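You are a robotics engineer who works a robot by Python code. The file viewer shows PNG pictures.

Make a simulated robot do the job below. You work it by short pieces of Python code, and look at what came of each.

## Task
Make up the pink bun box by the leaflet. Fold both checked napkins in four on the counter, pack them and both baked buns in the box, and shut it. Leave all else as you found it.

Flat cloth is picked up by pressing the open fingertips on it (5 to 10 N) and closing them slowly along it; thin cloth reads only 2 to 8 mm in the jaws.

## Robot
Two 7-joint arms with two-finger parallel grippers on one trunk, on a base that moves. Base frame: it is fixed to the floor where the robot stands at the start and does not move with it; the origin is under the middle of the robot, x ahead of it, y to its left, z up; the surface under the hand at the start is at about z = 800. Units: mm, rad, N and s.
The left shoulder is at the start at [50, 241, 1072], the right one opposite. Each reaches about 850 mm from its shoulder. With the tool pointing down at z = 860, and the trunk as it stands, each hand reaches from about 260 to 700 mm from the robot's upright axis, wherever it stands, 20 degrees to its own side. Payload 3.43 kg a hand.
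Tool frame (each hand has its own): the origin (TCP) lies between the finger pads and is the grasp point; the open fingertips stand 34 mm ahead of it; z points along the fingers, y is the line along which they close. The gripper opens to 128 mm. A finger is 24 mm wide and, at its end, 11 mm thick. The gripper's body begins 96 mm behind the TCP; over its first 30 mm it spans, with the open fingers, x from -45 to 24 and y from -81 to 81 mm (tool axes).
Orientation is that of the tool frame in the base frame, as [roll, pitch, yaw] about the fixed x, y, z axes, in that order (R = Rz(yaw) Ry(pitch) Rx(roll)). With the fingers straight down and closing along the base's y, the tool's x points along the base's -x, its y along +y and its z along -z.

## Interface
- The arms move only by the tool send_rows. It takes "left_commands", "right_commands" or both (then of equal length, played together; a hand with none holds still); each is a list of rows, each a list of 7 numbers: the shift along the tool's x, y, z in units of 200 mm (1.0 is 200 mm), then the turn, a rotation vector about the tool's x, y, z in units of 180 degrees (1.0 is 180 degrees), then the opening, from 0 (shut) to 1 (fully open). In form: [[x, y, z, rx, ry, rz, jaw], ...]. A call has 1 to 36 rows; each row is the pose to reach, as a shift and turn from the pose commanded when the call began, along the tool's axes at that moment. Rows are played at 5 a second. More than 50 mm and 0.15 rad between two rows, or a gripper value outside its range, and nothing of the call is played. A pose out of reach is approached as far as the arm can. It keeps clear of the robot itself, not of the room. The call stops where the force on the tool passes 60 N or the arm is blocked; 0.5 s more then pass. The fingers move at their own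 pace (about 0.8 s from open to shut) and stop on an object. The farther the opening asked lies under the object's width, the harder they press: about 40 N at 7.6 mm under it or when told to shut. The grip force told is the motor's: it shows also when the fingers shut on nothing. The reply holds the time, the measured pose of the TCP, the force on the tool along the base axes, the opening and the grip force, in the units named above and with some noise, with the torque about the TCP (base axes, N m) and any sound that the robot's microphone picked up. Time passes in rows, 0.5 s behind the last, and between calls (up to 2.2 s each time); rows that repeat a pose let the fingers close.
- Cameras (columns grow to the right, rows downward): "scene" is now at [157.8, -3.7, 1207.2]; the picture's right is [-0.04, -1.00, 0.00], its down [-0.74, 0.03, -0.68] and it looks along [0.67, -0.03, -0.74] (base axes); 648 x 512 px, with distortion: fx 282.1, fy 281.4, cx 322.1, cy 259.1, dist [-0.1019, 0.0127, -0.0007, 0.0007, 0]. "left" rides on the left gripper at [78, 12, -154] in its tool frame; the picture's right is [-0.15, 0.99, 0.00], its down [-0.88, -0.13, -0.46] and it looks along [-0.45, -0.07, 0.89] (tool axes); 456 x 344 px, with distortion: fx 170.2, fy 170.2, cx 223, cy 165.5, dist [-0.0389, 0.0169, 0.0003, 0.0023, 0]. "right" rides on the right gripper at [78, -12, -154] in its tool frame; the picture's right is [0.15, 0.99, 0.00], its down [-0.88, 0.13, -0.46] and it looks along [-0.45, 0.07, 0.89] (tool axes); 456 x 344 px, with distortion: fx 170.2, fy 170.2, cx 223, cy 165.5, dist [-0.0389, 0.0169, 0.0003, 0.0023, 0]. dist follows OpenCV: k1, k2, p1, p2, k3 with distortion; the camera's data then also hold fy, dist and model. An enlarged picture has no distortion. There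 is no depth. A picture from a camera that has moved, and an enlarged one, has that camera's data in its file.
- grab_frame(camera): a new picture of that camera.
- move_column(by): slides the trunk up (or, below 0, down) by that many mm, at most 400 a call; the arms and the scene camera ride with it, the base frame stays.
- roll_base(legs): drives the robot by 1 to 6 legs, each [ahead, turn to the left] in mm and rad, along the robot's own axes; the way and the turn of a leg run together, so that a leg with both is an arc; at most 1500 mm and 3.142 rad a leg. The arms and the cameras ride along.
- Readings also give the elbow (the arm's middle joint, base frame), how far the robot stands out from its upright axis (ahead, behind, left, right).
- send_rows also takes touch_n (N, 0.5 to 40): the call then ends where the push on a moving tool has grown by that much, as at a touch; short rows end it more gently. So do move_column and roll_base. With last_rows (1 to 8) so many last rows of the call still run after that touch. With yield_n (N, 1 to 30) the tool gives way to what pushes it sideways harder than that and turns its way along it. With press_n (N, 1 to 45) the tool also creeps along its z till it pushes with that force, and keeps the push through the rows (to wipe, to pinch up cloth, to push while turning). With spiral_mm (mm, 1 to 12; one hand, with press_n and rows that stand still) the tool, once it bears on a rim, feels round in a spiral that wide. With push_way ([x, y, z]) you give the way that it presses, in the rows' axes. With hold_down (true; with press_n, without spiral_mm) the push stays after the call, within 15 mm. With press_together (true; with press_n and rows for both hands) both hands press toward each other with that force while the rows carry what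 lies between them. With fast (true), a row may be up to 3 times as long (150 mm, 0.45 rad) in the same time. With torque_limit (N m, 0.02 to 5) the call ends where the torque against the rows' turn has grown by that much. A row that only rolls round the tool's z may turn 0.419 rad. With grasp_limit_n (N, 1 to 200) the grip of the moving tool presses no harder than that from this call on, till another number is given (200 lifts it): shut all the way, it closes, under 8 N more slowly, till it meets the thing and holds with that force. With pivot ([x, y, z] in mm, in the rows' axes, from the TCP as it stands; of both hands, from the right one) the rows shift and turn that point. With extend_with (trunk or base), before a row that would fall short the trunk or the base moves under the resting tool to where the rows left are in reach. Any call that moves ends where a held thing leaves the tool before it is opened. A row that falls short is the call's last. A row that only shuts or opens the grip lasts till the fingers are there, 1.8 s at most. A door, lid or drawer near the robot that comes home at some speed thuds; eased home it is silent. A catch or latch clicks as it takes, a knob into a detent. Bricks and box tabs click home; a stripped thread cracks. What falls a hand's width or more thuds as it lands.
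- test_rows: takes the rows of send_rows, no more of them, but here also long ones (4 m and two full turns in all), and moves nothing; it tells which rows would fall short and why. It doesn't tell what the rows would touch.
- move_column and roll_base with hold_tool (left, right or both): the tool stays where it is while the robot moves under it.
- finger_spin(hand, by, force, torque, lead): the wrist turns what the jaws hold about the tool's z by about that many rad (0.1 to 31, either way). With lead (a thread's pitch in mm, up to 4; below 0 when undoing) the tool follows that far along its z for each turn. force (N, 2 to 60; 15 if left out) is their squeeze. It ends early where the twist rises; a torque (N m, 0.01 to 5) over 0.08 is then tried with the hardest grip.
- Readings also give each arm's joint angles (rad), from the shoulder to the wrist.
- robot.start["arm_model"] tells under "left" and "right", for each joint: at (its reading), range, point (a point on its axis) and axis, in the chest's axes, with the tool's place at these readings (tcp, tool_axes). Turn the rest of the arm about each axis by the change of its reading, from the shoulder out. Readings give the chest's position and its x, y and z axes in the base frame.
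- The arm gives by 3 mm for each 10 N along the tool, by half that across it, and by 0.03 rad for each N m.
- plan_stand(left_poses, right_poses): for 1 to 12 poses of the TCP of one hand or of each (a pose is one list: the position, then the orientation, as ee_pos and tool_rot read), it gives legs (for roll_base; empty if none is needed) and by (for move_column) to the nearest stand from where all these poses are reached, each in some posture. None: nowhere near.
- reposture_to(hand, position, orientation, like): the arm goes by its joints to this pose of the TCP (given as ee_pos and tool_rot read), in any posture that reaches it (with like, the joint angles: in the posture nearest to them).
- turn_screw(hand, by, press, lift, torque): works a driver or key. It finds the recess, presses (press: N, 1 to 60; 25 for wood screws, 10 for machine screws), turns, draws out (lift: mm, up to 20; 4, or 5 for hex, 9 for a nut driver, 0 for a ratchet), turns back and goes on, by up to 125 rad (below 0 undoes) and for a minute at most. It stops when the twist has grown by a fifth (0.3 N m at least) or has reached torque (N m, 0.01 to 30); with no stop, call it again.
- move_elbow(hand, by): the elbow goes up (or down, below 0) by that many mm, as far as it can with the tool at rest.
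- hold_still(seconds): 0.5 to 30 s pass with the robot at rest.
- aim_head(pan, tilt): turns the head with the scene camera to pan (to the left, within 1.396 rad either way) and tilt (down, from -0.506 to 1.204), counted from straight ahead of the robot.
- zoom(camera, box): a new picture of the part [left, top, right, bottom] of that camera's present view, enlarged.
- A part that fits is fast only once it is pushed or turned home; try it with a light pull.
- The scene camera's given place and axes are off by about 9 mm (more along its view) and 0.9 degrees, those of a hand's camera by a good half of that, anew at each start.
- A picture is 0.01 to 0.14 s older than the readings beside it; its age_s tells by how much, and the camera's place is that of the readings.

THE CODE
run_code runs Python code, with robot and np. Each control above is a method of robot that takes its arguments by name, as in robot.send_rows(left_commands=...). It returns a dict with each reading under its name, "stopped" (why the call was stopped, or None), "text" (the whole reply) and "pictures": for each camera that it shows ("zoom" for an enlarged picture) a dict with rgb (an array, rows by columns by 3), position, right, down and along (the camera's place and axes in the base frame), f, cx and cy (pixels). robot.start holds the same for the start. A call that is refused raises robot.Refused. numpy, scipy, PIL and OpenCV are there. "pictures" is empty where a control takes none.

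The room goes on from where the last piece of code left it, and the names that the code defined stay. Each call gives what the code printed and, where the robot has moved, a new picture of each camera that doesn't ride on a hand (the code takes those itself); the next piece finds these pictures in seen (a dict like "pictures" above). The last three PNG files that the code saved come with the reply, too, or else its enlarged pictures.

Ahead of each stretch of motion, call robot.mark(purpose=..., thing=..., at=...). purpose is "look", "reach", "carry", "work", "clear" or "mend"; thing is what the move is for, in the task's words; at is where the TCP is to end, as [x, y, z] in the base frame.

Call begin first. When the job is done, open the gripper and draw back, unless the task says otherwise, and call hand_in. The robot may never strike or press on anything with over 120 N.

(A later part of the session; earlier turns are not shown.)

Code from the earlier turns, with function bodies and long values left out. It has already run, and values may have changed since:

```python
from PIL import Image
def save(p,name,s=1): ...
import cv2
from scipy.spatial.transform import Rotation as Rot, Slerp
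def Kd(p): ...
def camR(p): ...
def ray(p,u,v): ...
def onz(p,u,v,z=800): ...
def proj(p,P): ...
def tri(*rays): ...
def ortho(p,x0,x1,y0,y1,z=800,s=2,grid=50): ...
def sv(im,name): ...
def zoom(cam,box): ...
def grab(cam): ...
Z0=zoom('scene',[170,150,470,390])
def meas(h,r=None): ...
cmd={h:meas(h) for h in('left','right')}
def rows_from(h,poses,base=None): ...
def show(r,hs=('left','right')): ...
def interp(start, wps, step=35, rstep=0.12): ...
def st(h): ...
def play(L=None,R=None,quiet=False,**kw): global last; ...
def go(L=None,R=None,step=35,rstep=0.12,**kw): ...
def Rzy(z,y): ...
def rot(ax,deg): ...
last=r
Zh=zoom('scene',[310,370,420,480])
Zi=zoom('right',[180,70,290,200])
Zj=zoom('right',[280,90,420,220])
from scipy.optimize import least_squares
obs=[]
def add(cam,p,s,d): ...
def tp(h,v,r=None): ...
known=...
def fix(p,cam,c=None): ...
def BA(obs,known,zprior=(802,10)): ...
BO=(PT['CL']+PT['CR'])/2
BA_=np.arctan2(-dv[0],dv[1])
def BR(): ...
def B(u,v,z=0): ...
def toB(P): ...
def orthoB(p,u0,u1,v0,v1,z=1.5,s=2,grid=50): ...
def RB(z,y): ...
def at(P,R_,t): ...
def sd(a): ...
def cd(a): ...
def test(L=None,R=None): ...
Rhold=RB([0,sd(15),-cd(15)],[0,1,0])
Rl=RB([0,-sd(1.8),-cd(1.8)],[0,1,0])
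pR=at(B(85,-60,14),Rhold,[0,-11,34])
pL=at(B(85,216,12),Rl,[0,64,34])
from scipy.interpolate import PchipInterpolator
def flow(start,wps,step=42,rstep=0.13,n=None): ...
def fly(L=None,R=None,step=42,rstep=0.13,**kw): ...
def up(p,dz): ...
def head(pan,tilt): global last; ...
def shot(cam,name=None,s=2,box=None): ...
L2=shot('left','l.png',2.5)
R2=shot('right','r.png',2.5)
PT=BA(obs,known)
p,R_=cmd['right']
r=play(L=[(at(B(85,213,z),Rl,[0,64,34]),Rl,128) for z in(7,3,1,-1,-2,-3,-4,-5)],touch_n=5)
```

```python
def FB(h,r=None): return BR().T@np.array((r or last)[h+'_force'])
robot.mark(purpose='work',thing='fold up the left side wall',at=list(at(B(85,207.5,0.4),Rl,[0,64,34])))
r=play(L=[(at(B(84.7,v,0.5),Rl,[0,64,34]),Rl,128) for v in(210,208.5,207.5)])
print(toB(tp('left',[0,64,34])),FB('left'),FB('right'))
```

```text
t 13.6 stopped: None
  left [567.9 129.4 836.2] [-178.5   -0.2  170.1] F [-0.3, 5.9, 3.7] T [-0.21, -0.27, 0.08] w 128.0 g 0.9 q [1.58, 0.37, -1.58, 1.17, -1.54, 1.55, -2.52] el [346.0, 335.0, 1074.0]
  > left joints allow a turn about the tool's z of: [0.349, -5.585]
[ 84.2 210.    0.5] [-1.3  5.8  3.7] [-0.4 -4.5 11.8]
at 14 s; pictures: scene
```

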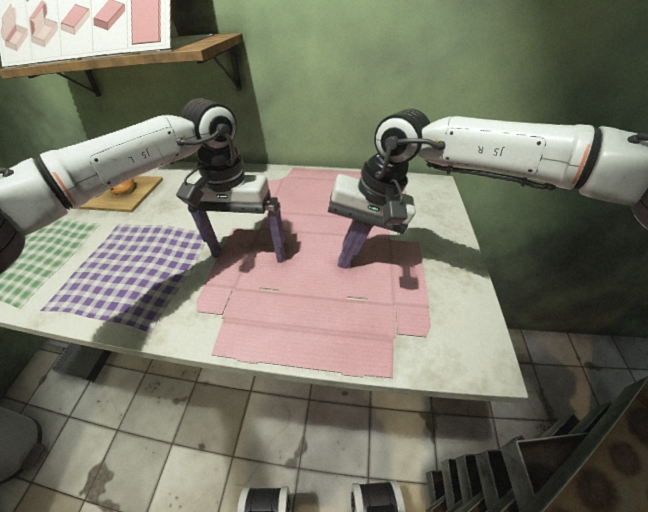

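```python
def arcL(a,r=60.0): return (at(B(84.7,146.5+r*cd(a),0.7+62.5*sd(a)),Rl,[0,64,34]),Rl,128)
r=play(L=[arcL(a) for a in(0,2,6,12,19,26)])
print(toB(tp('left',[0,64,34])),FB('left'),FB('right'))
Zs=shot('scene','z.png',1.5,[180,200,310,330])
```

```text
t 15.3 stopped: None
  left [567.3 124.2 861.9] [-178.5   -0.3  170.3] F [1.5, 8.6, -1.4] T [-0.08, 0.0, -0.11] w 128.0 g 0.0 q [1.61, 0.36, -1.57, 1.16, -1.52, 1.6, -2.51] el [347.0, 331.0, 1086.0]
  > left joints allow a turn about the tool's z of: [0.349, -5.585]
[ 84.3 204.7  26.2] [ 0.   8.7 -1.4] [-0.8 -4.9 12.1]
at 15 s; pictures: scene, z.png
```

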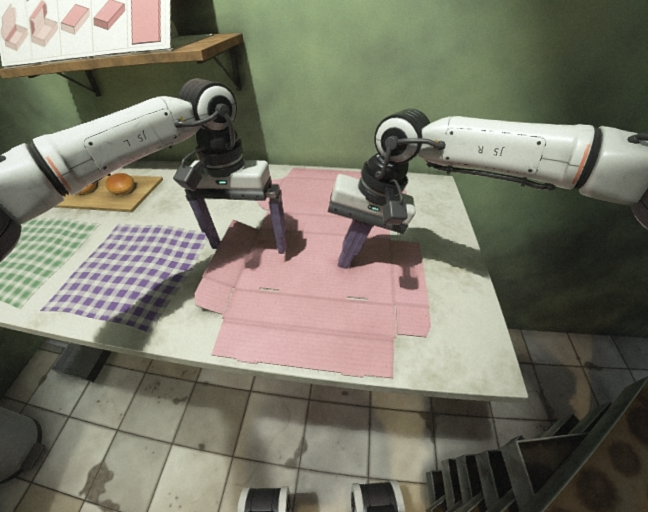

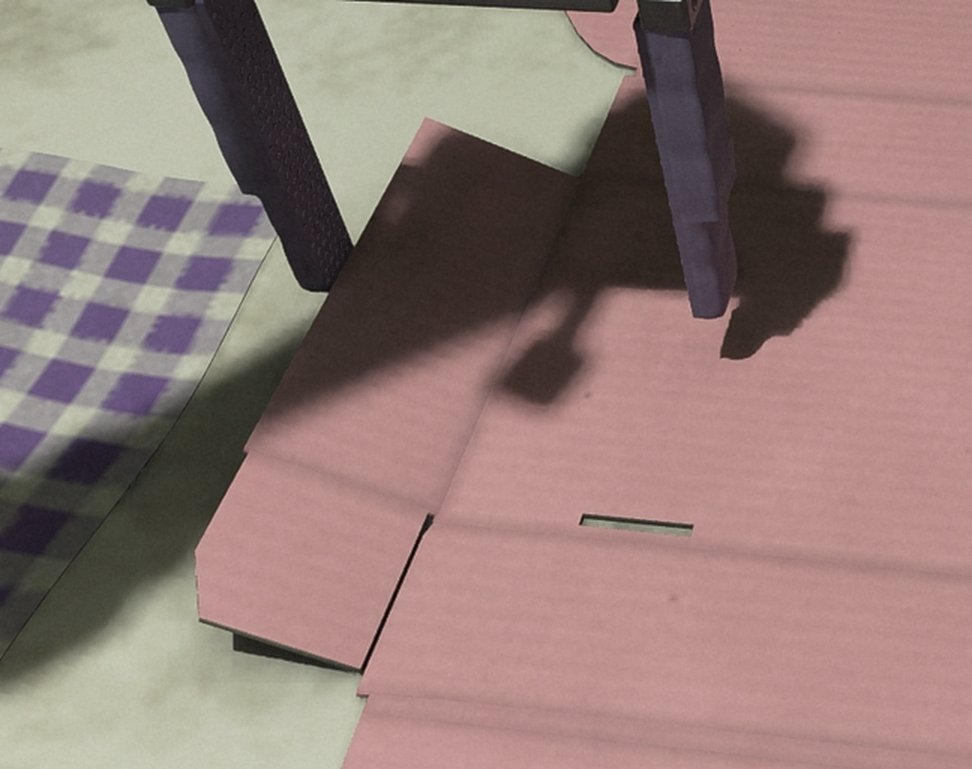

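```python
def padL(v,z,w,u=84.7): return (at(B(u,v,z),Rl,[0,w/2,34]),Rl,w)
robot.mark(purpose='work',thing='fold up the left side wall',at=list(padL(123,35,50)[0]))
r=play(L=[arcL(34),arcL(42),padL(180,46,128),padL(168,44,110),padL(155,41,90),padL(142,38,70),padL(131,36,50),padL(123,35,50)])
print(toB(tp('left',[0,25,34])),FB('left'),FB('right'))
Zs=shot('scene','z0.png',1.5,[200,200,330,330])
robot.mark(purpose='clear',thing='left side wall',at=list(padL(175,40,80)[0]))
r=play(L=[padL(135,35,50),padL(155,37,65),padL(175,40,80)])
Zs=shot('scene','z.png',1.5,[180,200,310,330])
```

```text
t 18.0 stopped: None
  left [561.1  83.3 869.4] [-178.    0.  170.] F [0.4, 2.4, 1.4] T [-0.47, 0.06, 0.03] w 50.4 g 0.0 q [1.62, 0.28, -1.56, 1.14, -1.51, 1.6, -2.45] el [353.0, 306.0, 1089.0]
  > left joints allow a turn about the tool's z of: [0.524, -5.411]
[ 85.5 124.1  34.6] [-0.   2.4  1.4] [-0.4 -3.7 11.7]
t 19.2 stopped: None
  left [566.6 119.7 874.5] [-178.     0.1  170. ] F [-1.3, 0.2, -0.4] T [-0.21, -0.28, -0.1] w 80.3 g 0.1 q [1.63, 0.36, -1.55, 1.16, -1.51, 1.61, -2.51] el [347.0, 330.0, 1091.0]
  > left joints allow a turn about the tool's z of: [0.349, -5.585]
at 19 s; pictures: scene, z0.png, z.png
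```

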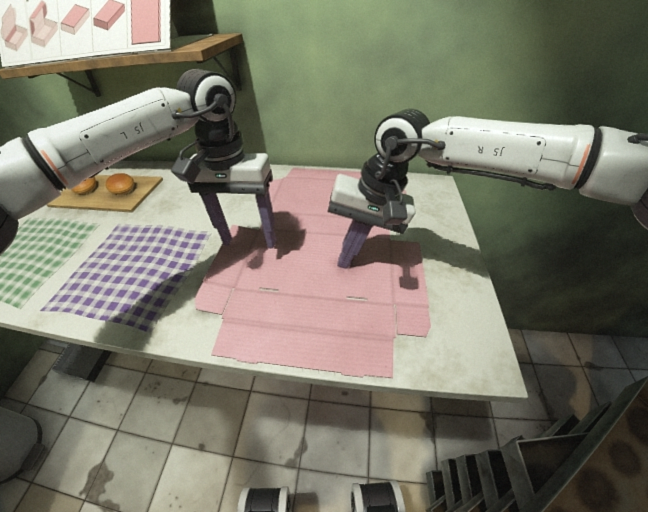

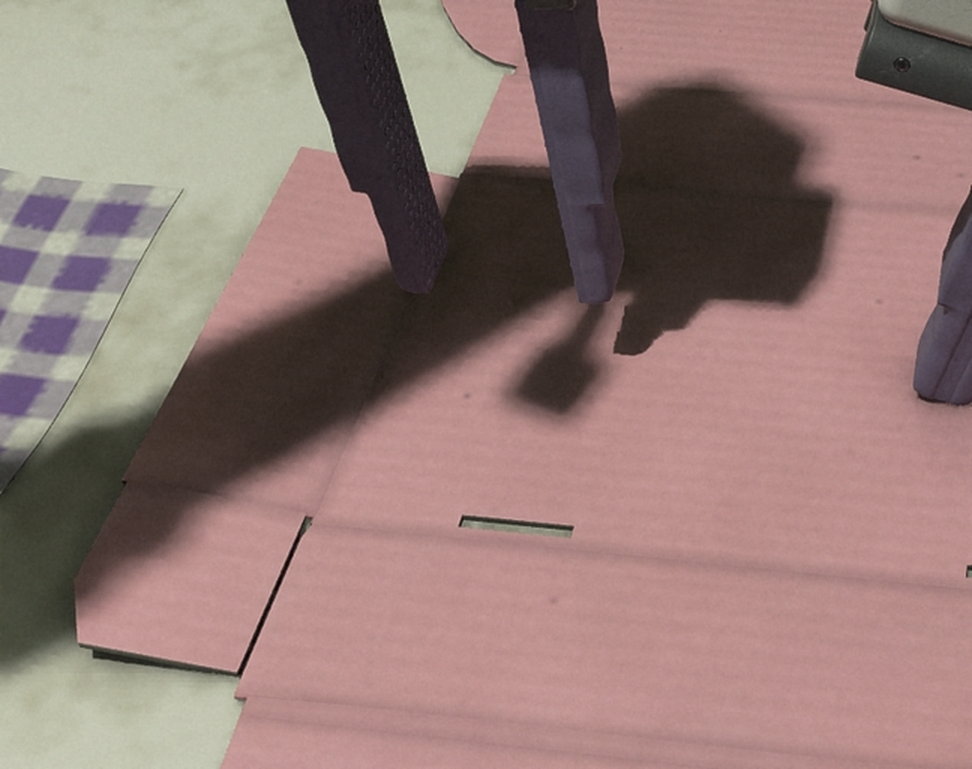

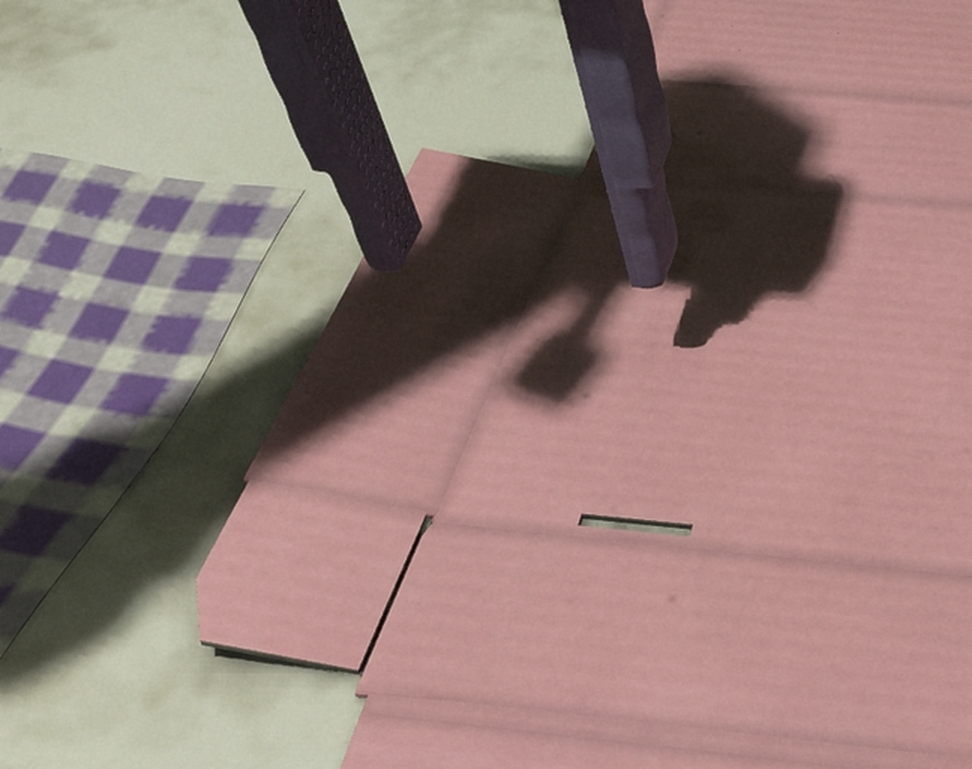

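```python
BO=BO+BR()@np.array([1.1,0.1,0])
ANG=dict(sl=0,sr=0,el=0,er=0,fo=0,ft=0,fi=0,bk=0,lid=0,dl=0,dr=0,tk=0)
def hinge(pt,ax,deg):
    T=np.eye(4);R_=rot(ax,deg);T[:3,:3]=R_;T[:3,3]=np.array(pt)-R_@np.array(pt);return T
HZ=2.0
def frames(A):
    F={'base':np.eye(4)}
    F['sl']=hinge([0,146.5,HZ],[1,0,0],A['sl']);F['sr']=hinge([0,-146.5,HZ],[-1,0,0],A['sr'])
    F['el']=F['sl']@hinge([0.5,0,HZ],[0,1,0],A['el']);F['er']=F['sr']@hinge([0.5,0,HZ],[0,1,0],A['er'])
    F['fo']=hinge([-2,0,HZ],[0,1,0],A['fo']);F['ft']=F['fo']@hinge([-64.5,0,HZ],[0,1,0],A['ft']);F['fi']=F['ft']@hinge([-72,0,HZ],[0,1,0],A['fi'])
    F['bk']=hinge([170,0,HZ],[0,-1,0],A['bk']);F['lid']=F['bk']@hinge([233,0,HZ],[0,-1,0],A['lid'])
    F['dl']=F['lid']@hinge([0,141.5,HZ],[1,0,0],A['dl']);F['dr']=F['lid']@hinge([0,-141.5,HZ],[-1,0,0],A['dr']);F['tk']=F['lid']@hinge([396,0,HZ],[0,-1,0],A['tk'])
    return F
mir=lambda P:[(u,-v) for u,v in P]
POLY=dict(base=[(-2,146.5),(170,146.5),(170,-146.5),(-2,-146.5)],sl=[(0.5,146.5),(0.5,209.3),(167,209.3),(167,146.5)],
 el=[(0.5,150),(-58.3,150),(-58.3,197.7),(-38.5,208),(0.5,208)],fo=[(-2,147.5),(-64.5,147.5),(-64.5,-147.5),(-2,-147.5)],ft=[(-64.5,144),(-72,144),(-72,-144),(-64.5,-144)],
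 fi=[(-72,144),(-132.7,141),(-132.7,99),(-136,97),(-136,65),(-132.7,63),(-132.7,-63),(-136,-65),(-136,-97),(-132.7,-99),(-132.7,-141),(-72,-144)],
 bk=[(170,146),(233,146),(233,-146),(170,-146)],lid=[(233,141.5),(396,141.5),(396,-141.5),(233,-141.5)],
 dl=[(240,141.5),(244,157),(256,172),(275,186),(299,197),(369,197),(390,141.5)],tk=[(396,137),(451.5,126),(451.5,-126),(396,-137)])
POLY['sr']=mir(POLY['sl']);POLY['er']=mir(POLY['el']);POLY['dr']=mir(POLY['dl'])
def bp(panel,u,v,A=None,z=HZ):
    q=frames({**ANG,**(A or {})})[panel]@np.array([u,v,z,1.]); return q[:3]
def overlay(p,cam,name,s=1.5,A=None,pts=()):
    q=fix(p,cam);im=np.array(Image.fromarray(p['rgb']).resize((int(p['rgb'].shape[1]*s),int(p['rgb'].shape[0]*s)),Image.LANCZOS))
    F=frames({**ANG,**(A or {})})
    polys=[(k,P) for k,P in POLY.items()]+[('base',[(2.5,63),(6.7,63),(6.7,99.5),(2.5,99.5)]),('base',mir([(2.5,63),(6.7,63),(6.7,99.5),(2.5,99.5)]))]
    for k,P in polys:
        for a,b in zip(P,P[1:]+P[:1]):
            W=np.array([B(*(F[k]@np.array([*(np.array(a)+(np.array(b)-a)*t),HZ,1]))[:3]) for t in np.linspace(0,1,9)])
            uv=(proj(q,W)+.5)*s-.5
            if np.abs(uv).max()<5000: cv2.polylines(im,[np.round(uv*8).astype(np.int32)],False,(0,255,255),1,cv2.LINE_AA,3)
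    for P in pts:
        uv=(proj(q,P)[0]+.5)*s-.5; cv2.drawMarker(im,(int(uv[0]),int(uv[1])),(255,255,0),0,9,1)
    sv(im,name)
def fit(items,keys,pose=False):
    # items: (pic,cam,scale,panel,u,v,U,V)
    global BO,BA_
    O0,A0=BO.copy(),BA_
    def f(x):
        A=dict(zip(keys,x));res=[]
        O,a=(O0+[x[-3],x[-2],0],A0+x[-1]/200) if pose else (O0,A0)
        for p,cam,s,pan,u,v,U,V in items:
            P=O+rot([0,0,1],np.degrees(a))@bp(pan,u,v,A);q=fix(p,cam)
            res+=list((proj(q,P)[0]-[(U+.5)/s-.5,(V+.5)/s-.5])*np.linalg.norm(P-q['position'])/p['f'])
        return res
    s=least_squares(f,[float(ANG[k]) for k in keys]+([0,0,0] if pose else []))
    ANG.update(zip(keys,s.x))
    if pose:
        BO=O0+[s.x[-3],s.x[-2],0];BA_=A0+s.x[-1]/200;print('shift',s.x[-3:-1],'turn',np.degrees(s.x[-1]/200),'BO',BO,np.degrees(BA_))
    print({k:round(float(ANG[k]),1) for k in keys},'res mm',np.array(s.fun))
fit([(Zs,'scene',1.5,'sl',167,209.3,422,149),(Zs,'scene',1.5,'sl',.5,209.3,244,482),(Zs,'scene',1.5,'el',-58.3,197.7,201,642)],['sl'])
overlay(Zs,'scene','z.png')
```

```text
{'sl': 7.9} res mm [ 0.4  0.8  0.8 -0.8  0.5 -0.9]
at 19 s; pictures: z.png
```

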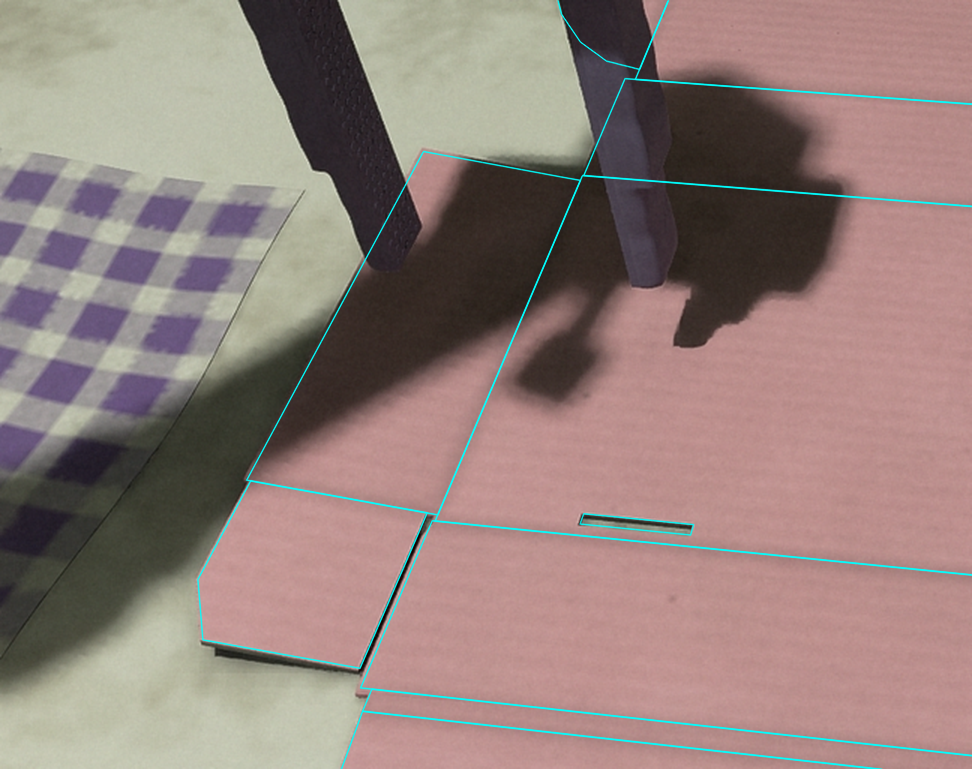

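```python
def Rt(sg,a): return RB([0,-sg*sd(a),-cd(a)],[0,1,0])   # sg=+1 left hand; fingers lean inward by a
def side(sg,v,z,a,w=128,s=0,u=84.7):
    R_=Rt(sg,a); return (at(B(u,sg*v,z),R_,[0,sg*w/2,34-s]),R_,w)
robot.mark(purpose='mend',thing='left side wall of the box',at=list(side(1,213,2,2)[0]))
a=flow(st('left'),[side(1,208,32,2),side(1,216,14,2),side(1,213,2,2)],step=20)
r=play(L=a+[side(1,210,2,2),side(1,207,2,2)])
print(toB(tp('left',[0,64,34])),FB('left'),FB('right'))
robot.mark(purpose='work',thing='fold up the left side wall',at=list(side(1,128,29,25)[0]))
rows=[side(1,146.5+60.6*cd(t),1+62.5*sd(t),a,s=8) for t,a in((11,3),(16,8),(22,14),(28,20),(35,25))]
rows+=[side(1,186,30,25),side(1,176,30,25)]
r=play(L=rows)
print(toB(tp('left',[0,64,34])),FB('left'),FB('right'))
Zs=shot('scene','z.png',1.5,[180,200,310,330])
```

```text
t 20.6 stopped: None
  left [569.6 128.6 836.9] [-178.1   -0.2  170. ] F [-1.4, 5.4, 0.1] T [-0.53, -0.38, 0.13] w 128.0 g 0.0 q [1.57, 0.37, -1.57, 1.16, -1.54, 1.55, -2.53] el [346.0, 334.0, 1073.0]
  > left joints allow a turn about the tool's z of: [0.349, -5.585]
[ 85.  209.1   0.8] [-2.3  5.1  0.1] [-0.4 -4.4 12.1]
t 22.5 stopped: None
  left [568.  118.3 887.2] [-155.8   -0.1  170.3] F [1.6, 7.4, 0.1] T [-0.18, 0.13, -0.06] w 128.0 g 0.2 q [1.52, 0.49, -1.38, 1.13, -1.3, 1.52, -2.67] el [332.0, 371.0, 1063.0]
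  > left joints allow a turn about the tool's z of: [0.349, -6.109]
[ 85.  180.3  29.9] [0.3 7.6 0.1] [-0.5 -4.1 11.2]
at 22 s; pictures: scene, z.png
```

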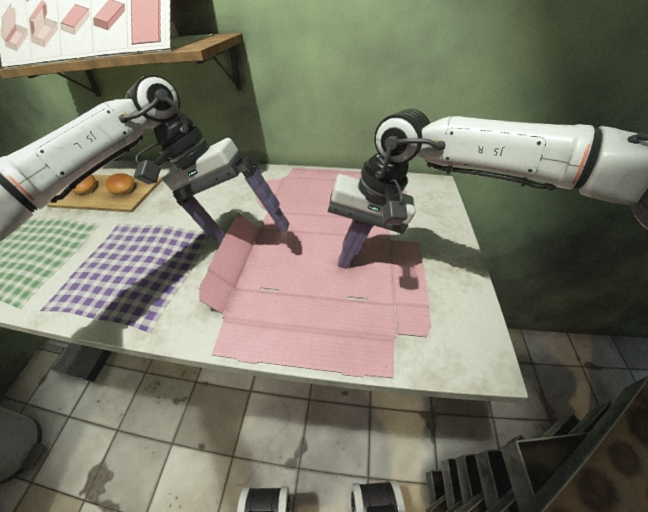

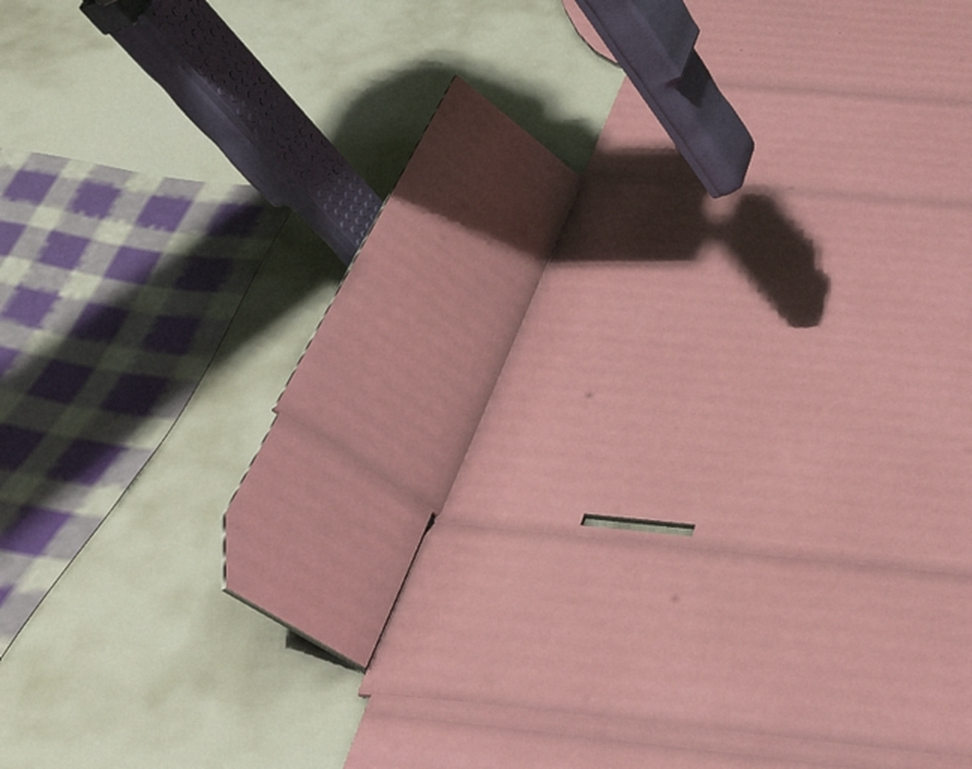

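```python
r=play(L=[side(1,v,30,25) for v in(166,154,142,132,126)])
print(toB(tp('left',[0,64,34])),FB('left'),FB('right'))
Za=shot('scene','z0.png',1.5,[200,200,330,330])
robot.mark(purpose='clear',thing='left side wall',at=list(side(1,172,36,25)[0]))
r=play(L=[side(1,138,31,25),side(1,156,33,25),side(1,172,36,25)])
Zs=shot('scene','z.png',1.5,[200,200,330,330])
```

```text
t 23.8 stopped: None
  left [559.8  69.5 886.6] [-155.7   -0.1  170.4] F [0.5, 9.1, 0.0] T [-0.27, 0.03, 0.04] w 128.0 g 0.2 q [1.52, 0.41, -1.38, 1.15, -1.32, 1.48, -2.57] el [342.0, 348.0, 1062.0]
  > left joints allow a turn about the tool's z of: [0.349, -5.76]
[ 85.1 130.8  29.3] [-1.1  9.1  0. ] [-0.5 -4.1 11.1]
t 24.8 stopped: None
  left [566.7 111.1 893.7] [-154.8   -0.1  170.2] F [-1.6, 1.5, -0.3] T [-0.21, -0.31, 0.07] w 128.0 g 0.0 q [1.52, 0.49, -1.36, 1.13, -1.3, 1.52, -2.66] el [333.0, 369.0, 1063.0]
  > left joints allow a turn about the tool's z of: [0.349, -6.109]
at 25 s; pictures: scene, z0.png, z.png
```

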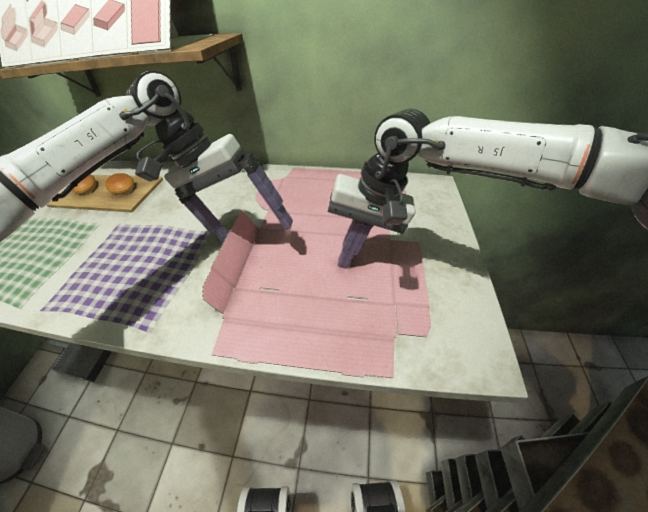

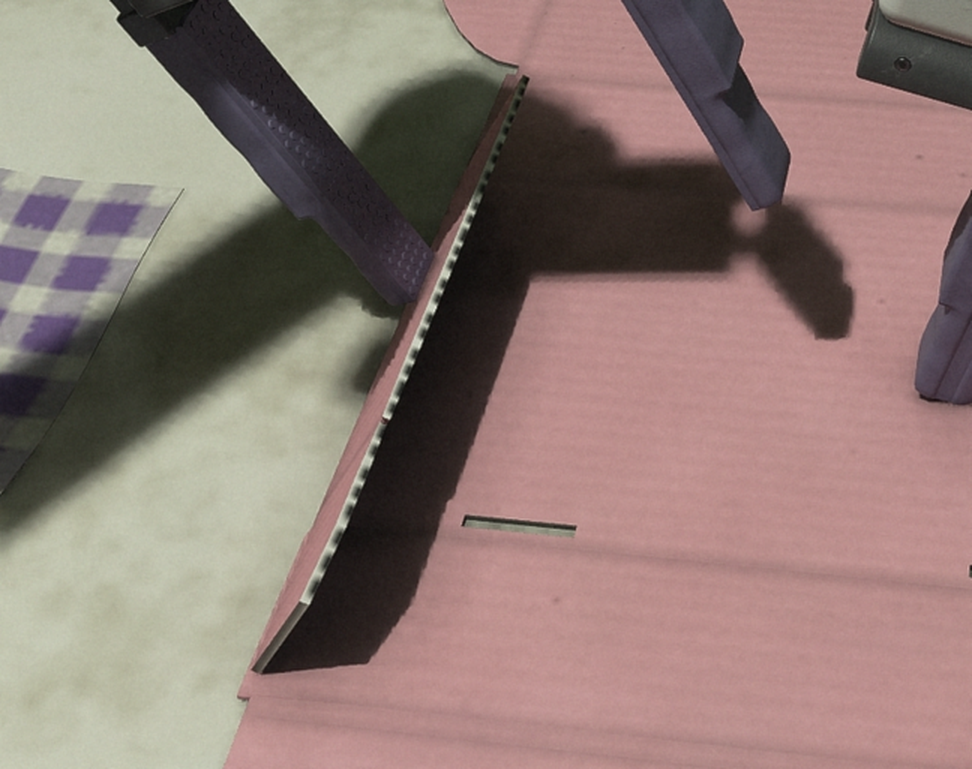

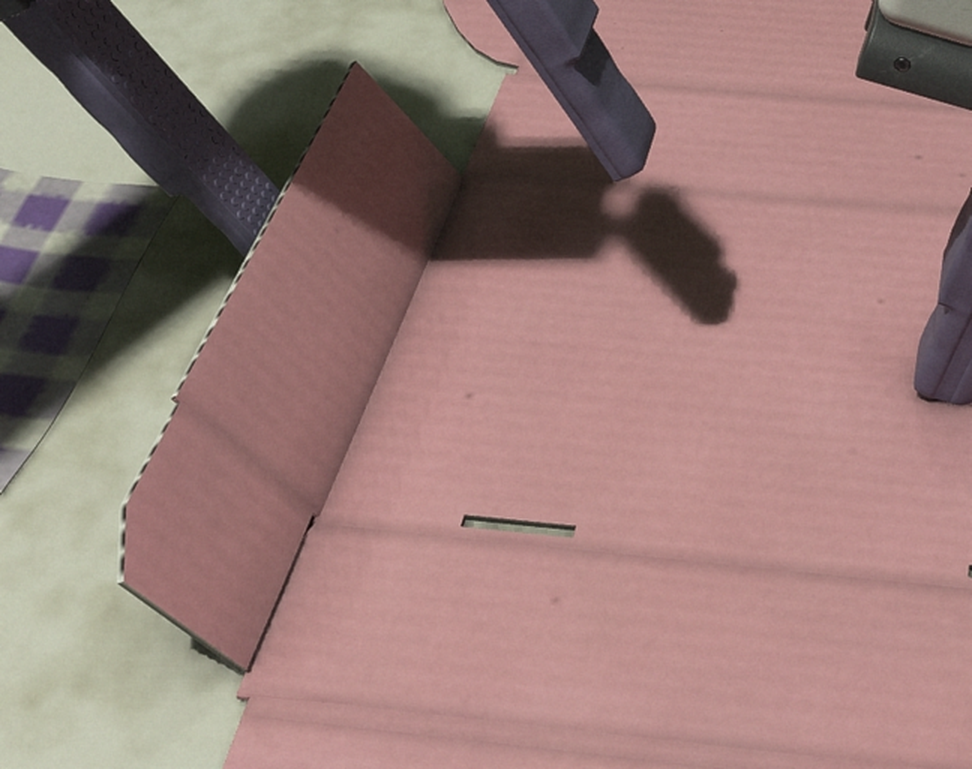

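```python
ANG['sl']=120
fit([(Za,'scene',1.5,'sl',167,209.3,529,78),(Za,'scene',1.5,'sl',.5,209.3,390,419),(Za,'scene',1.5,'el',-58.3,197.7,308,603)],['sl'])
ANG['sl']=60
fit([(Zs,'scene',1.5,'sl',167,209.3,357,62),(Zs,'scene',1.5,'sl',.5,209.3,177,400),(Zs,'scene',1.5,'el',-58.3,197.7,124,583)],['sl'])
print(toB(tp('left',[0,64,34])),FB('left'))
```

```text
{'sl': 123.8} res mm [ 0.1 -0.1 -0.1  0.2  0.3 -0.9]
{'sl': 61.0} res mm [-0.9 -1.1 -0.4 -2.  -0.5 -2.2]
[ 84.9 172.   35.7] [-1.8  1.2 -0.3]
at 25 s; pictures: none, as the robot has not moved
```

```python
def over(sg,t,w=40,r=48):
    return side(sg,146.5+r*cd(t)+2*sd(t),2+r*sd(t)-2*cd(t),min(25,max(6,180-t)),w)
robot.mark(purpose='work',thing='crease the left side wall',at=list(over(1,176)[0]))
r=play(L=[over(1,t,w) for t,w in((68,110),(85,85),(102,60),(119,40),(134,40),(146,40))])
print(toB(tp('left',[0,20,34])),FB('left'),FB('right'))
r=play(L=[over(1,t) for t in(152,158,163,168,172,176)],touch_n=12)
print(toB(tp('left',[0,20,34])),FB('left'),FB('right'))
Za=shot('scene','z0.png',1.5,[200,200,330,330])
```

```text
t 26.5 stopped: None
  left [563.5  91.8 870.7] [-155.4    0.   170.1] F [-1.1, 9.5, 4.2] T [-0.07, -0.3, 0.29] w 40.3 g 2.5 q [1.49, 0.46, -1.37, 1.15, -1.33, 1.48, -2.63] el [336.0, 360.0, 1053.0]
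  > left joints allow a turn about the tool's z of: [0.349, -6.109]
[ 85.3 113.   31.5] [-2.7  9.2  4.2] [-0.3 -3.9 11.2]
  [resync left err 30.3 mm 0.218 rad]
t 27.9 stopped: stopped in row 4 (left hand): the force on the tool changed by as much as was asked; the commanded pose now lies on the row's line, as far along as the tool got
  left [562.5  84.9 866.4] [-161.5    0.1  170.5] F [-1.3, 3.7, 4.0] T [0.22, -0.14, -0.03] w 39.8 g 1.3 q [1.53, 0.41, -1.44, 1.16, -1.38, 1.48, -2.57] el [342.0, 347.0, 1064.0]
  > left joints allow a turn about the tool's z of: [0.349, -5.934]
  > stopped in row 4 (left hand): the force on the tool changed by as much as was asked; the commanded pose now lies on the row's line, as far along as the tool got
[ 85.5 110.2  27.8] [-1.9  3.4  4. ] [-0.4 -5.1 11.1]
at 28 s; pictures: scene, z0.png
```

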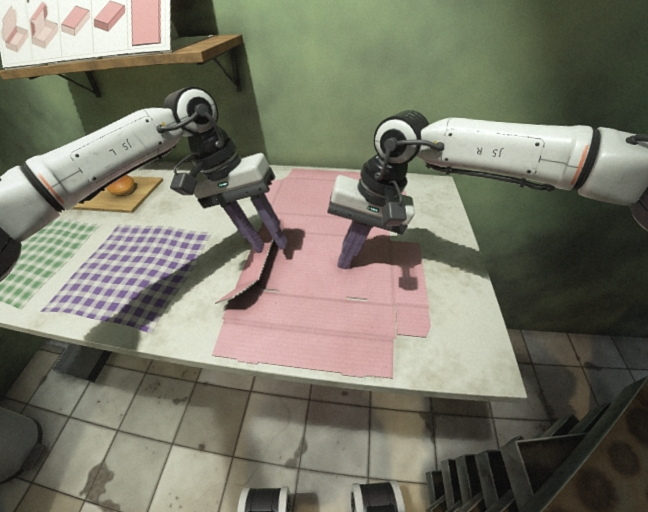

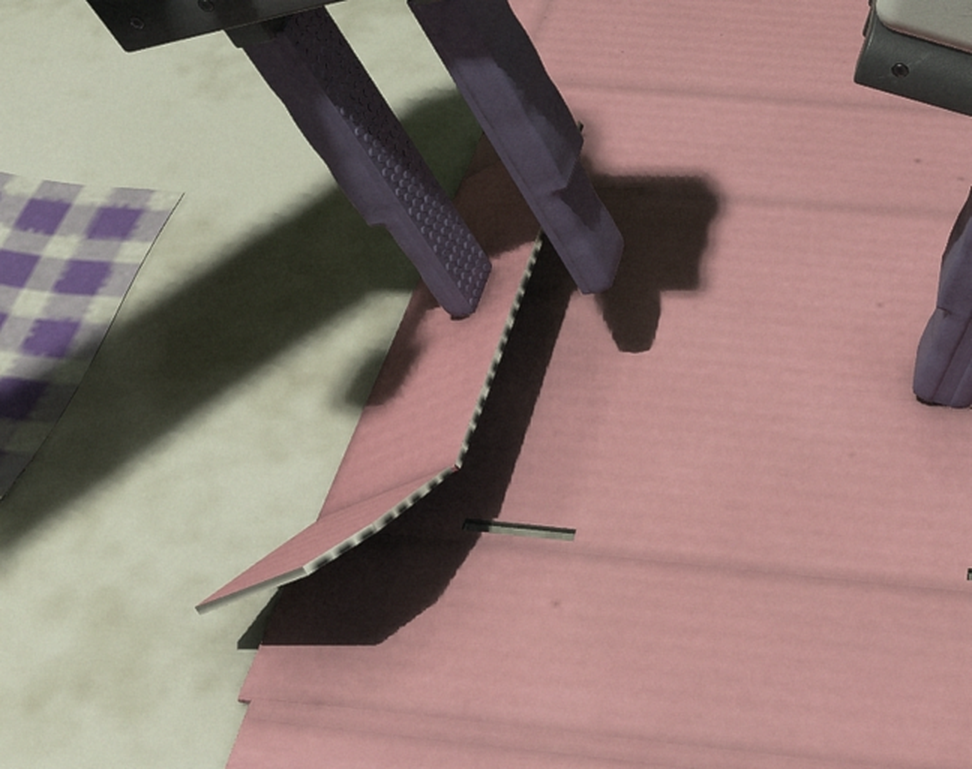

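```python
print(last['text'])
Zb=shot('scene','z0.png',2,[205,255,285,320])
Rb=shot('right','r.png',2.5,[330,10,456,160])
Lb=shot('left','l.png',2.5)
```

```text
time_s: 27.9
left_ee_pos: [562.5, 84.9, 866.4]
left_tool_rot: [-2.819, 0.002, 2.976]
left_force: [-1.3, 3.7, 4.0]
left_ft_torque: [0.22, -0.14, -0.03]
left_width: 39.8
left_finger_force: 1.3
left_joint angles: [1.527, 0.41, -1.44, 1.161, -1.382, 1.482, -2.566]
left_elbow: [342.0, 347.0, 1064.0]
right_ee_pos: [533.7, -72.3, 837.3]
right_tool_rot: [2.887, 0.004, 2.965]
right_force: [-1.3, -5.0, 11.1]
right_still pressing with: 12
right_ft_torque: [-0.3, 0.13, -0.07]
right_width: 0.0
right_finger_force: 31.1
right_joint angles: [1.707, 0.457, -1.808, 1.433, -1.309, 1.185, -2.049]
right_elbow: [335.0, -361.0, 1109.0]
left joints allow a turn about the tool's z of: [0.349, -5.934]
trunk travel left (down, up): [-246.0, 155.0]
robot x, y, heading: [-1.6, 0.0, -0.003]
stands out: [620.0, 280.0, 410.0, 430.0]
chest position: [-1.2, -0.2, 1074.5]
chest axes: [[1.0, -0.0003, 0.0015], [0.0003, 1.0, 0.0001], [-0.0015, -0.0001, 1.0]]
head pan, tilt: [-0.051, 0.829]
stopped in row 4 (left hand): the force on the tool changed by as much as was asked; the commanded pose now lies on the row's line, as far along as the tool got
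at 28 s; pictures: z0.png, r.png, l.png
```

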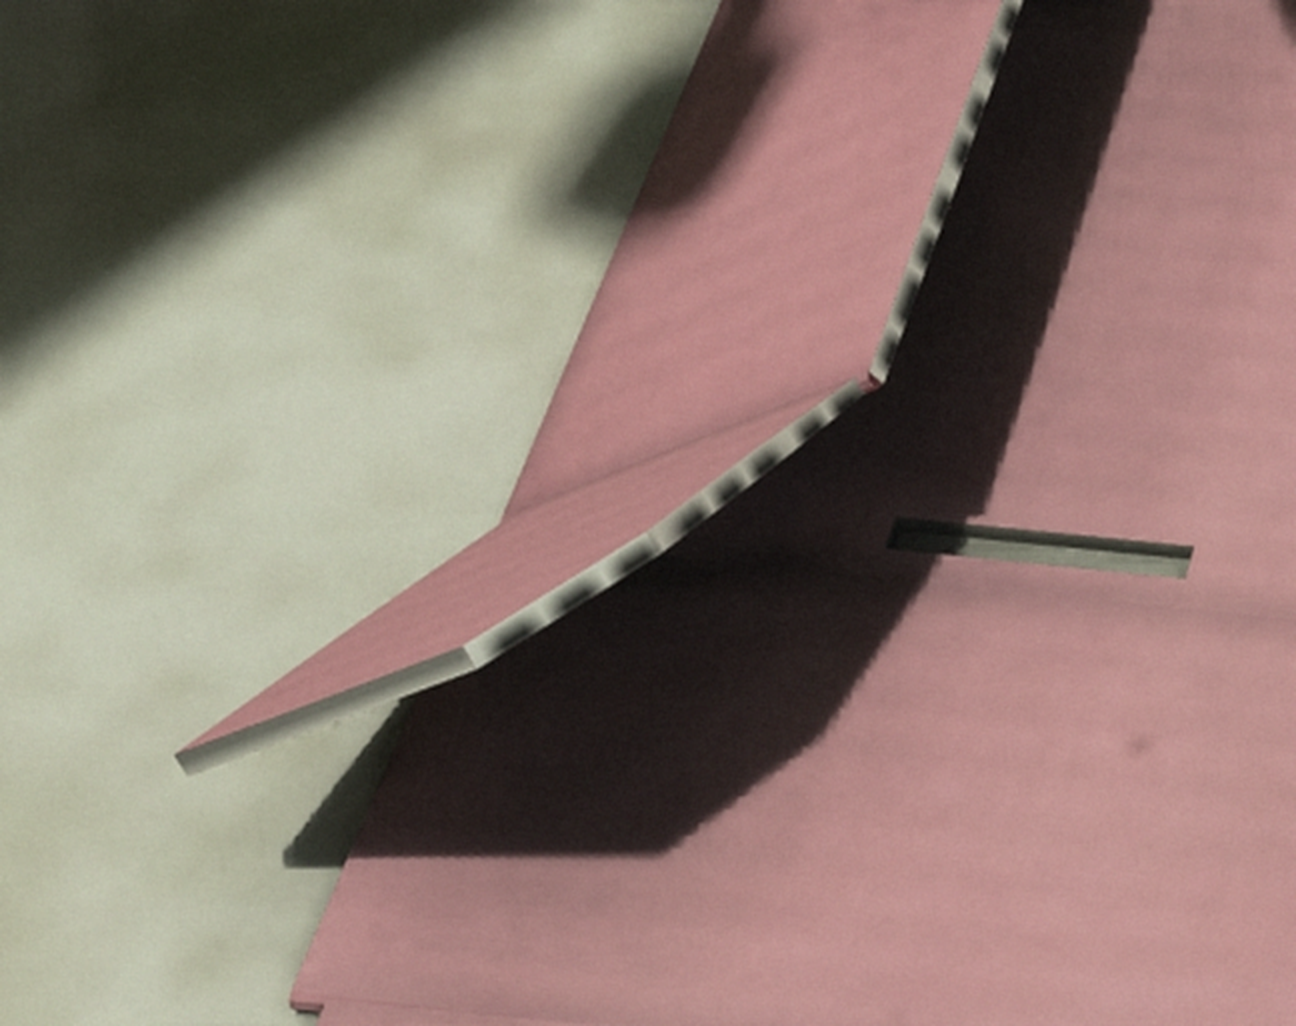

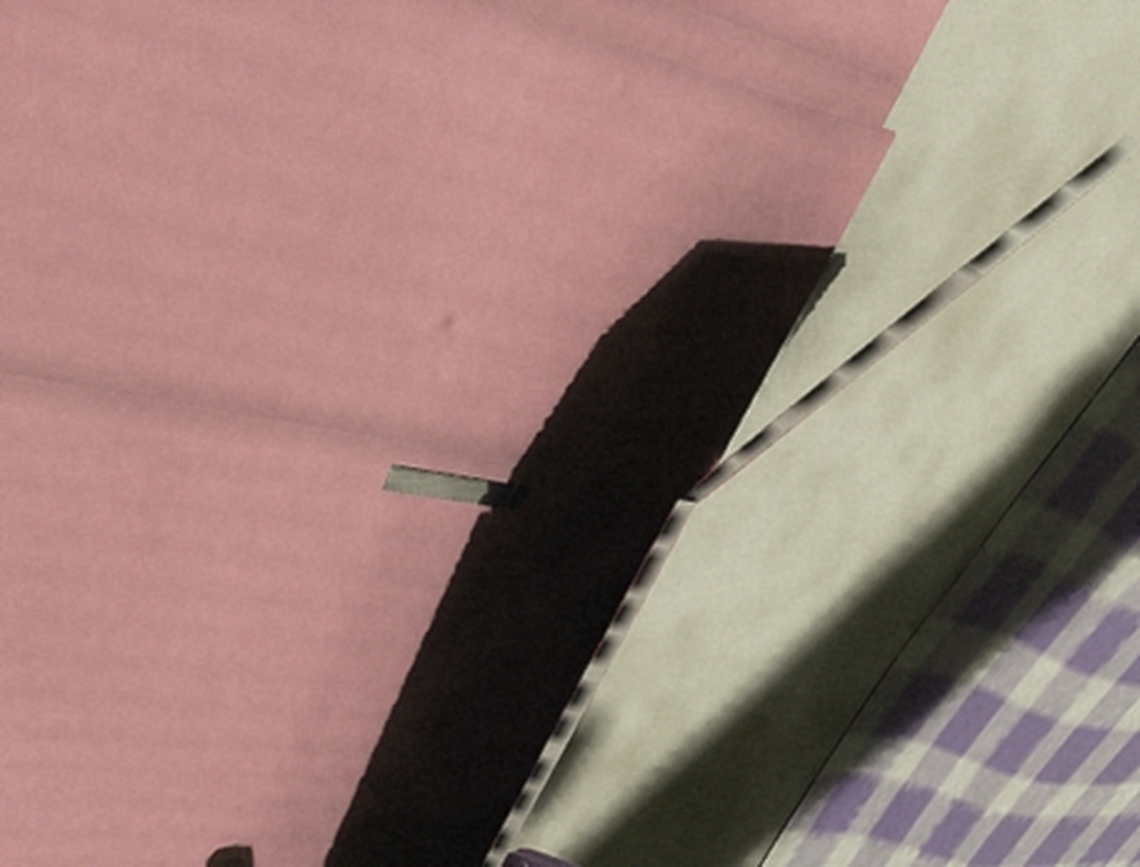

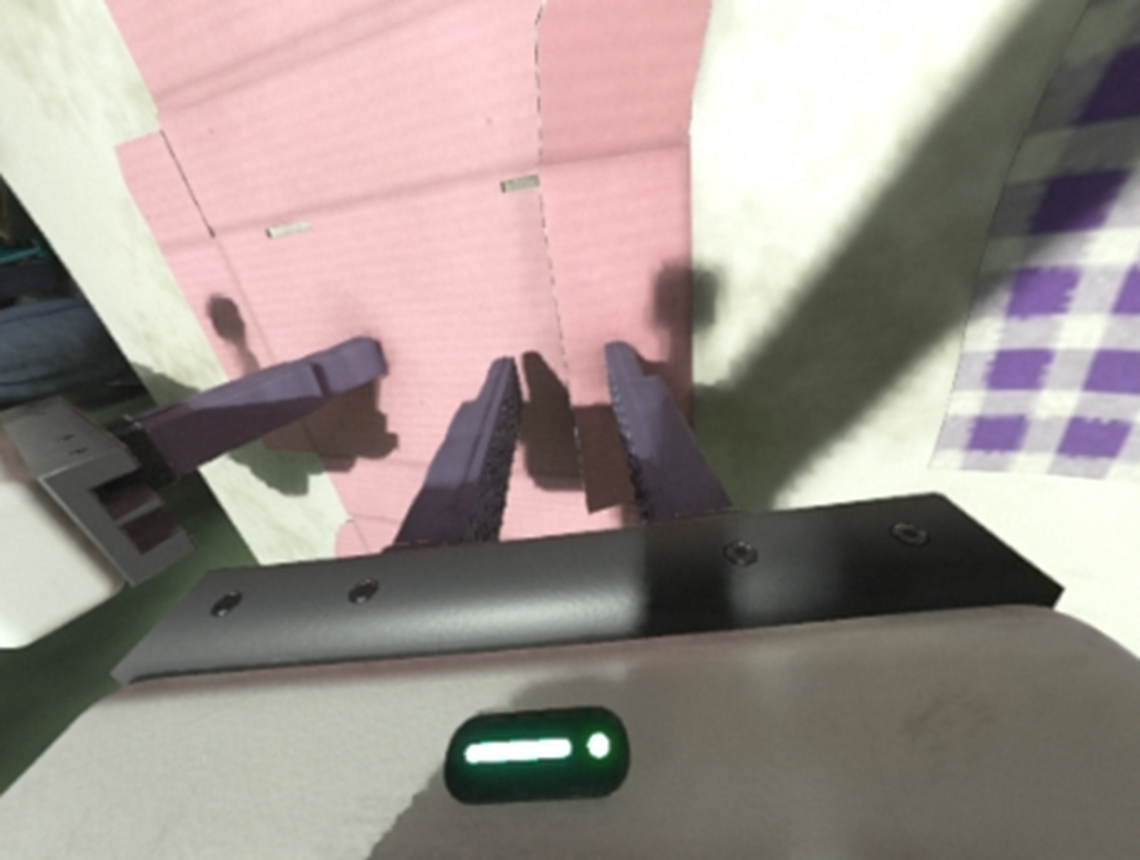

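```python
ANG['sl']=145;ANG['el']=-30
fit([(Zb,'scene',2,'sl',.5,209.3,886,382),(Zb,'scene',2,'el',-58.3,197.7,478,668),(Zb,'scene',2,'el',-58.3,150,188,776)],['sl','el'])
robot.mark(purpose='clear',thing='left side wall',at=list(side(1,176,75,15,40)[0]))
r=play(L=[over(1,132),over(1,112),over(1,92,50),side(1,168,52,22,50),side(1,176,75,15,40)])
Zs=shot('scene','z.png',1.5,[200,200,330,330])
```

```text
{'sl': 146.6, 'el': -25.1} res mm [-1.4 -0.4  1.1 -0.3  0.7 -0.8]
t 30.1 stopped: None
  left [572.7 145.8 909.4] [-164.3    0.   170.1] F [-0.5, 1.1, 1.9] T [-0.06, -0.14, 0.03] w 39.8 g 0.0 q [1.61, 0.48, -1.42, 1.11, -1.37, 1.61, -2.66] el [334.0, 367.0, 1088.0]
  > left joints allow a turn about the tool's z of: [0.349, -5.76]
at 30 s; pictures: scene, z.png
```

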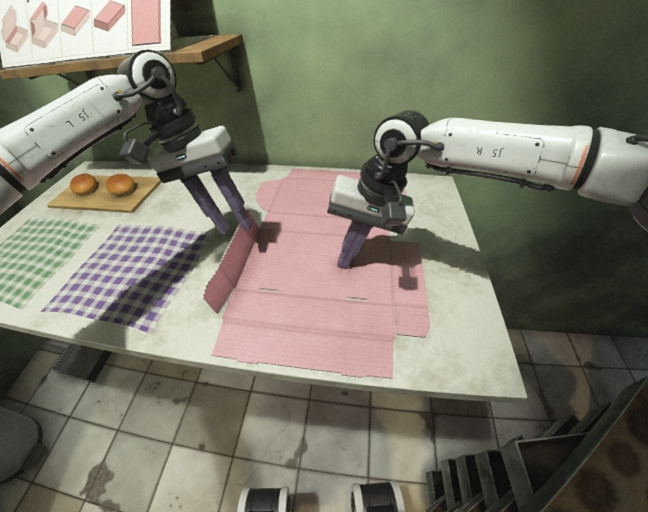

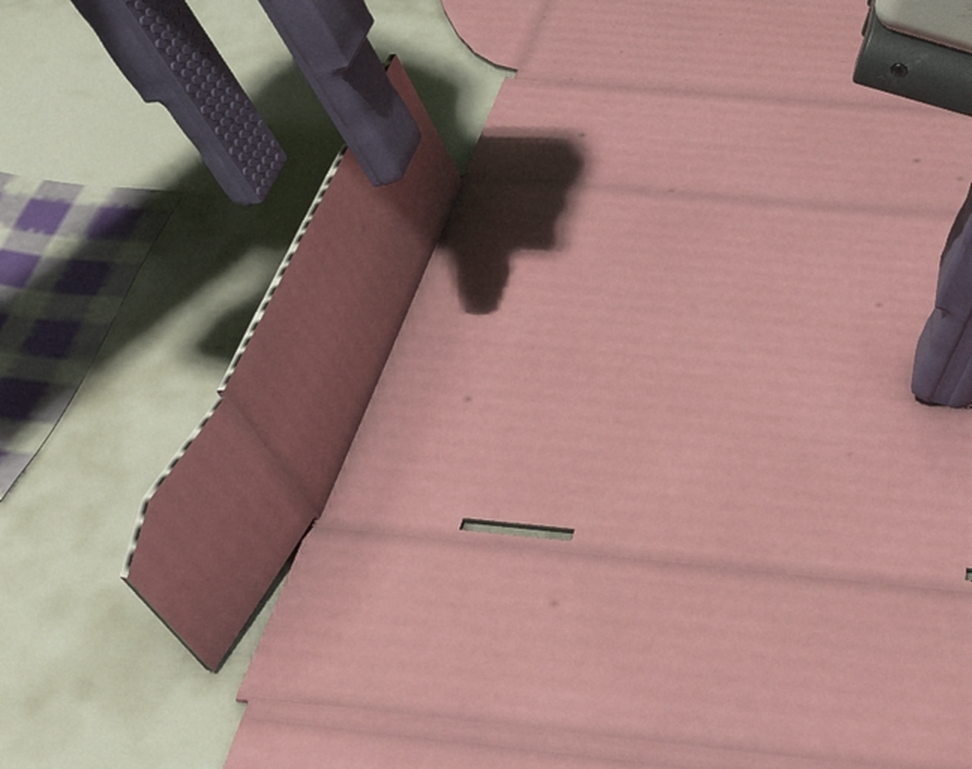

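```python
ANG['sl']=75;ANG['el']=-10
fit([(Zs,'scene',1.5,'sl',167,209.3,395,55),(Zs,'scene',1.5,'sl',.5,209.3,223,391),(Zs,'scene',1.5,'el',-58.3,197.7,127,578),(Zs,'scene',1.5,'el',-58.3,150,217,670)],['sl','el'])
Zr=shot('scene',None,1.5,[320,220,450,350]); overlay(Zr,'scene','z.png',2)
Rb=shot('right'); overlay(Rb,'right','r.png',2.5)
```

```text
{'sl': 76.2, 'el': -10.8} res mm [-0.7 -0.7 -0.5 -0.5  0.9 -1.5 -0.5 -0.9]
at 30 s; pictures: z.png, r.png
```

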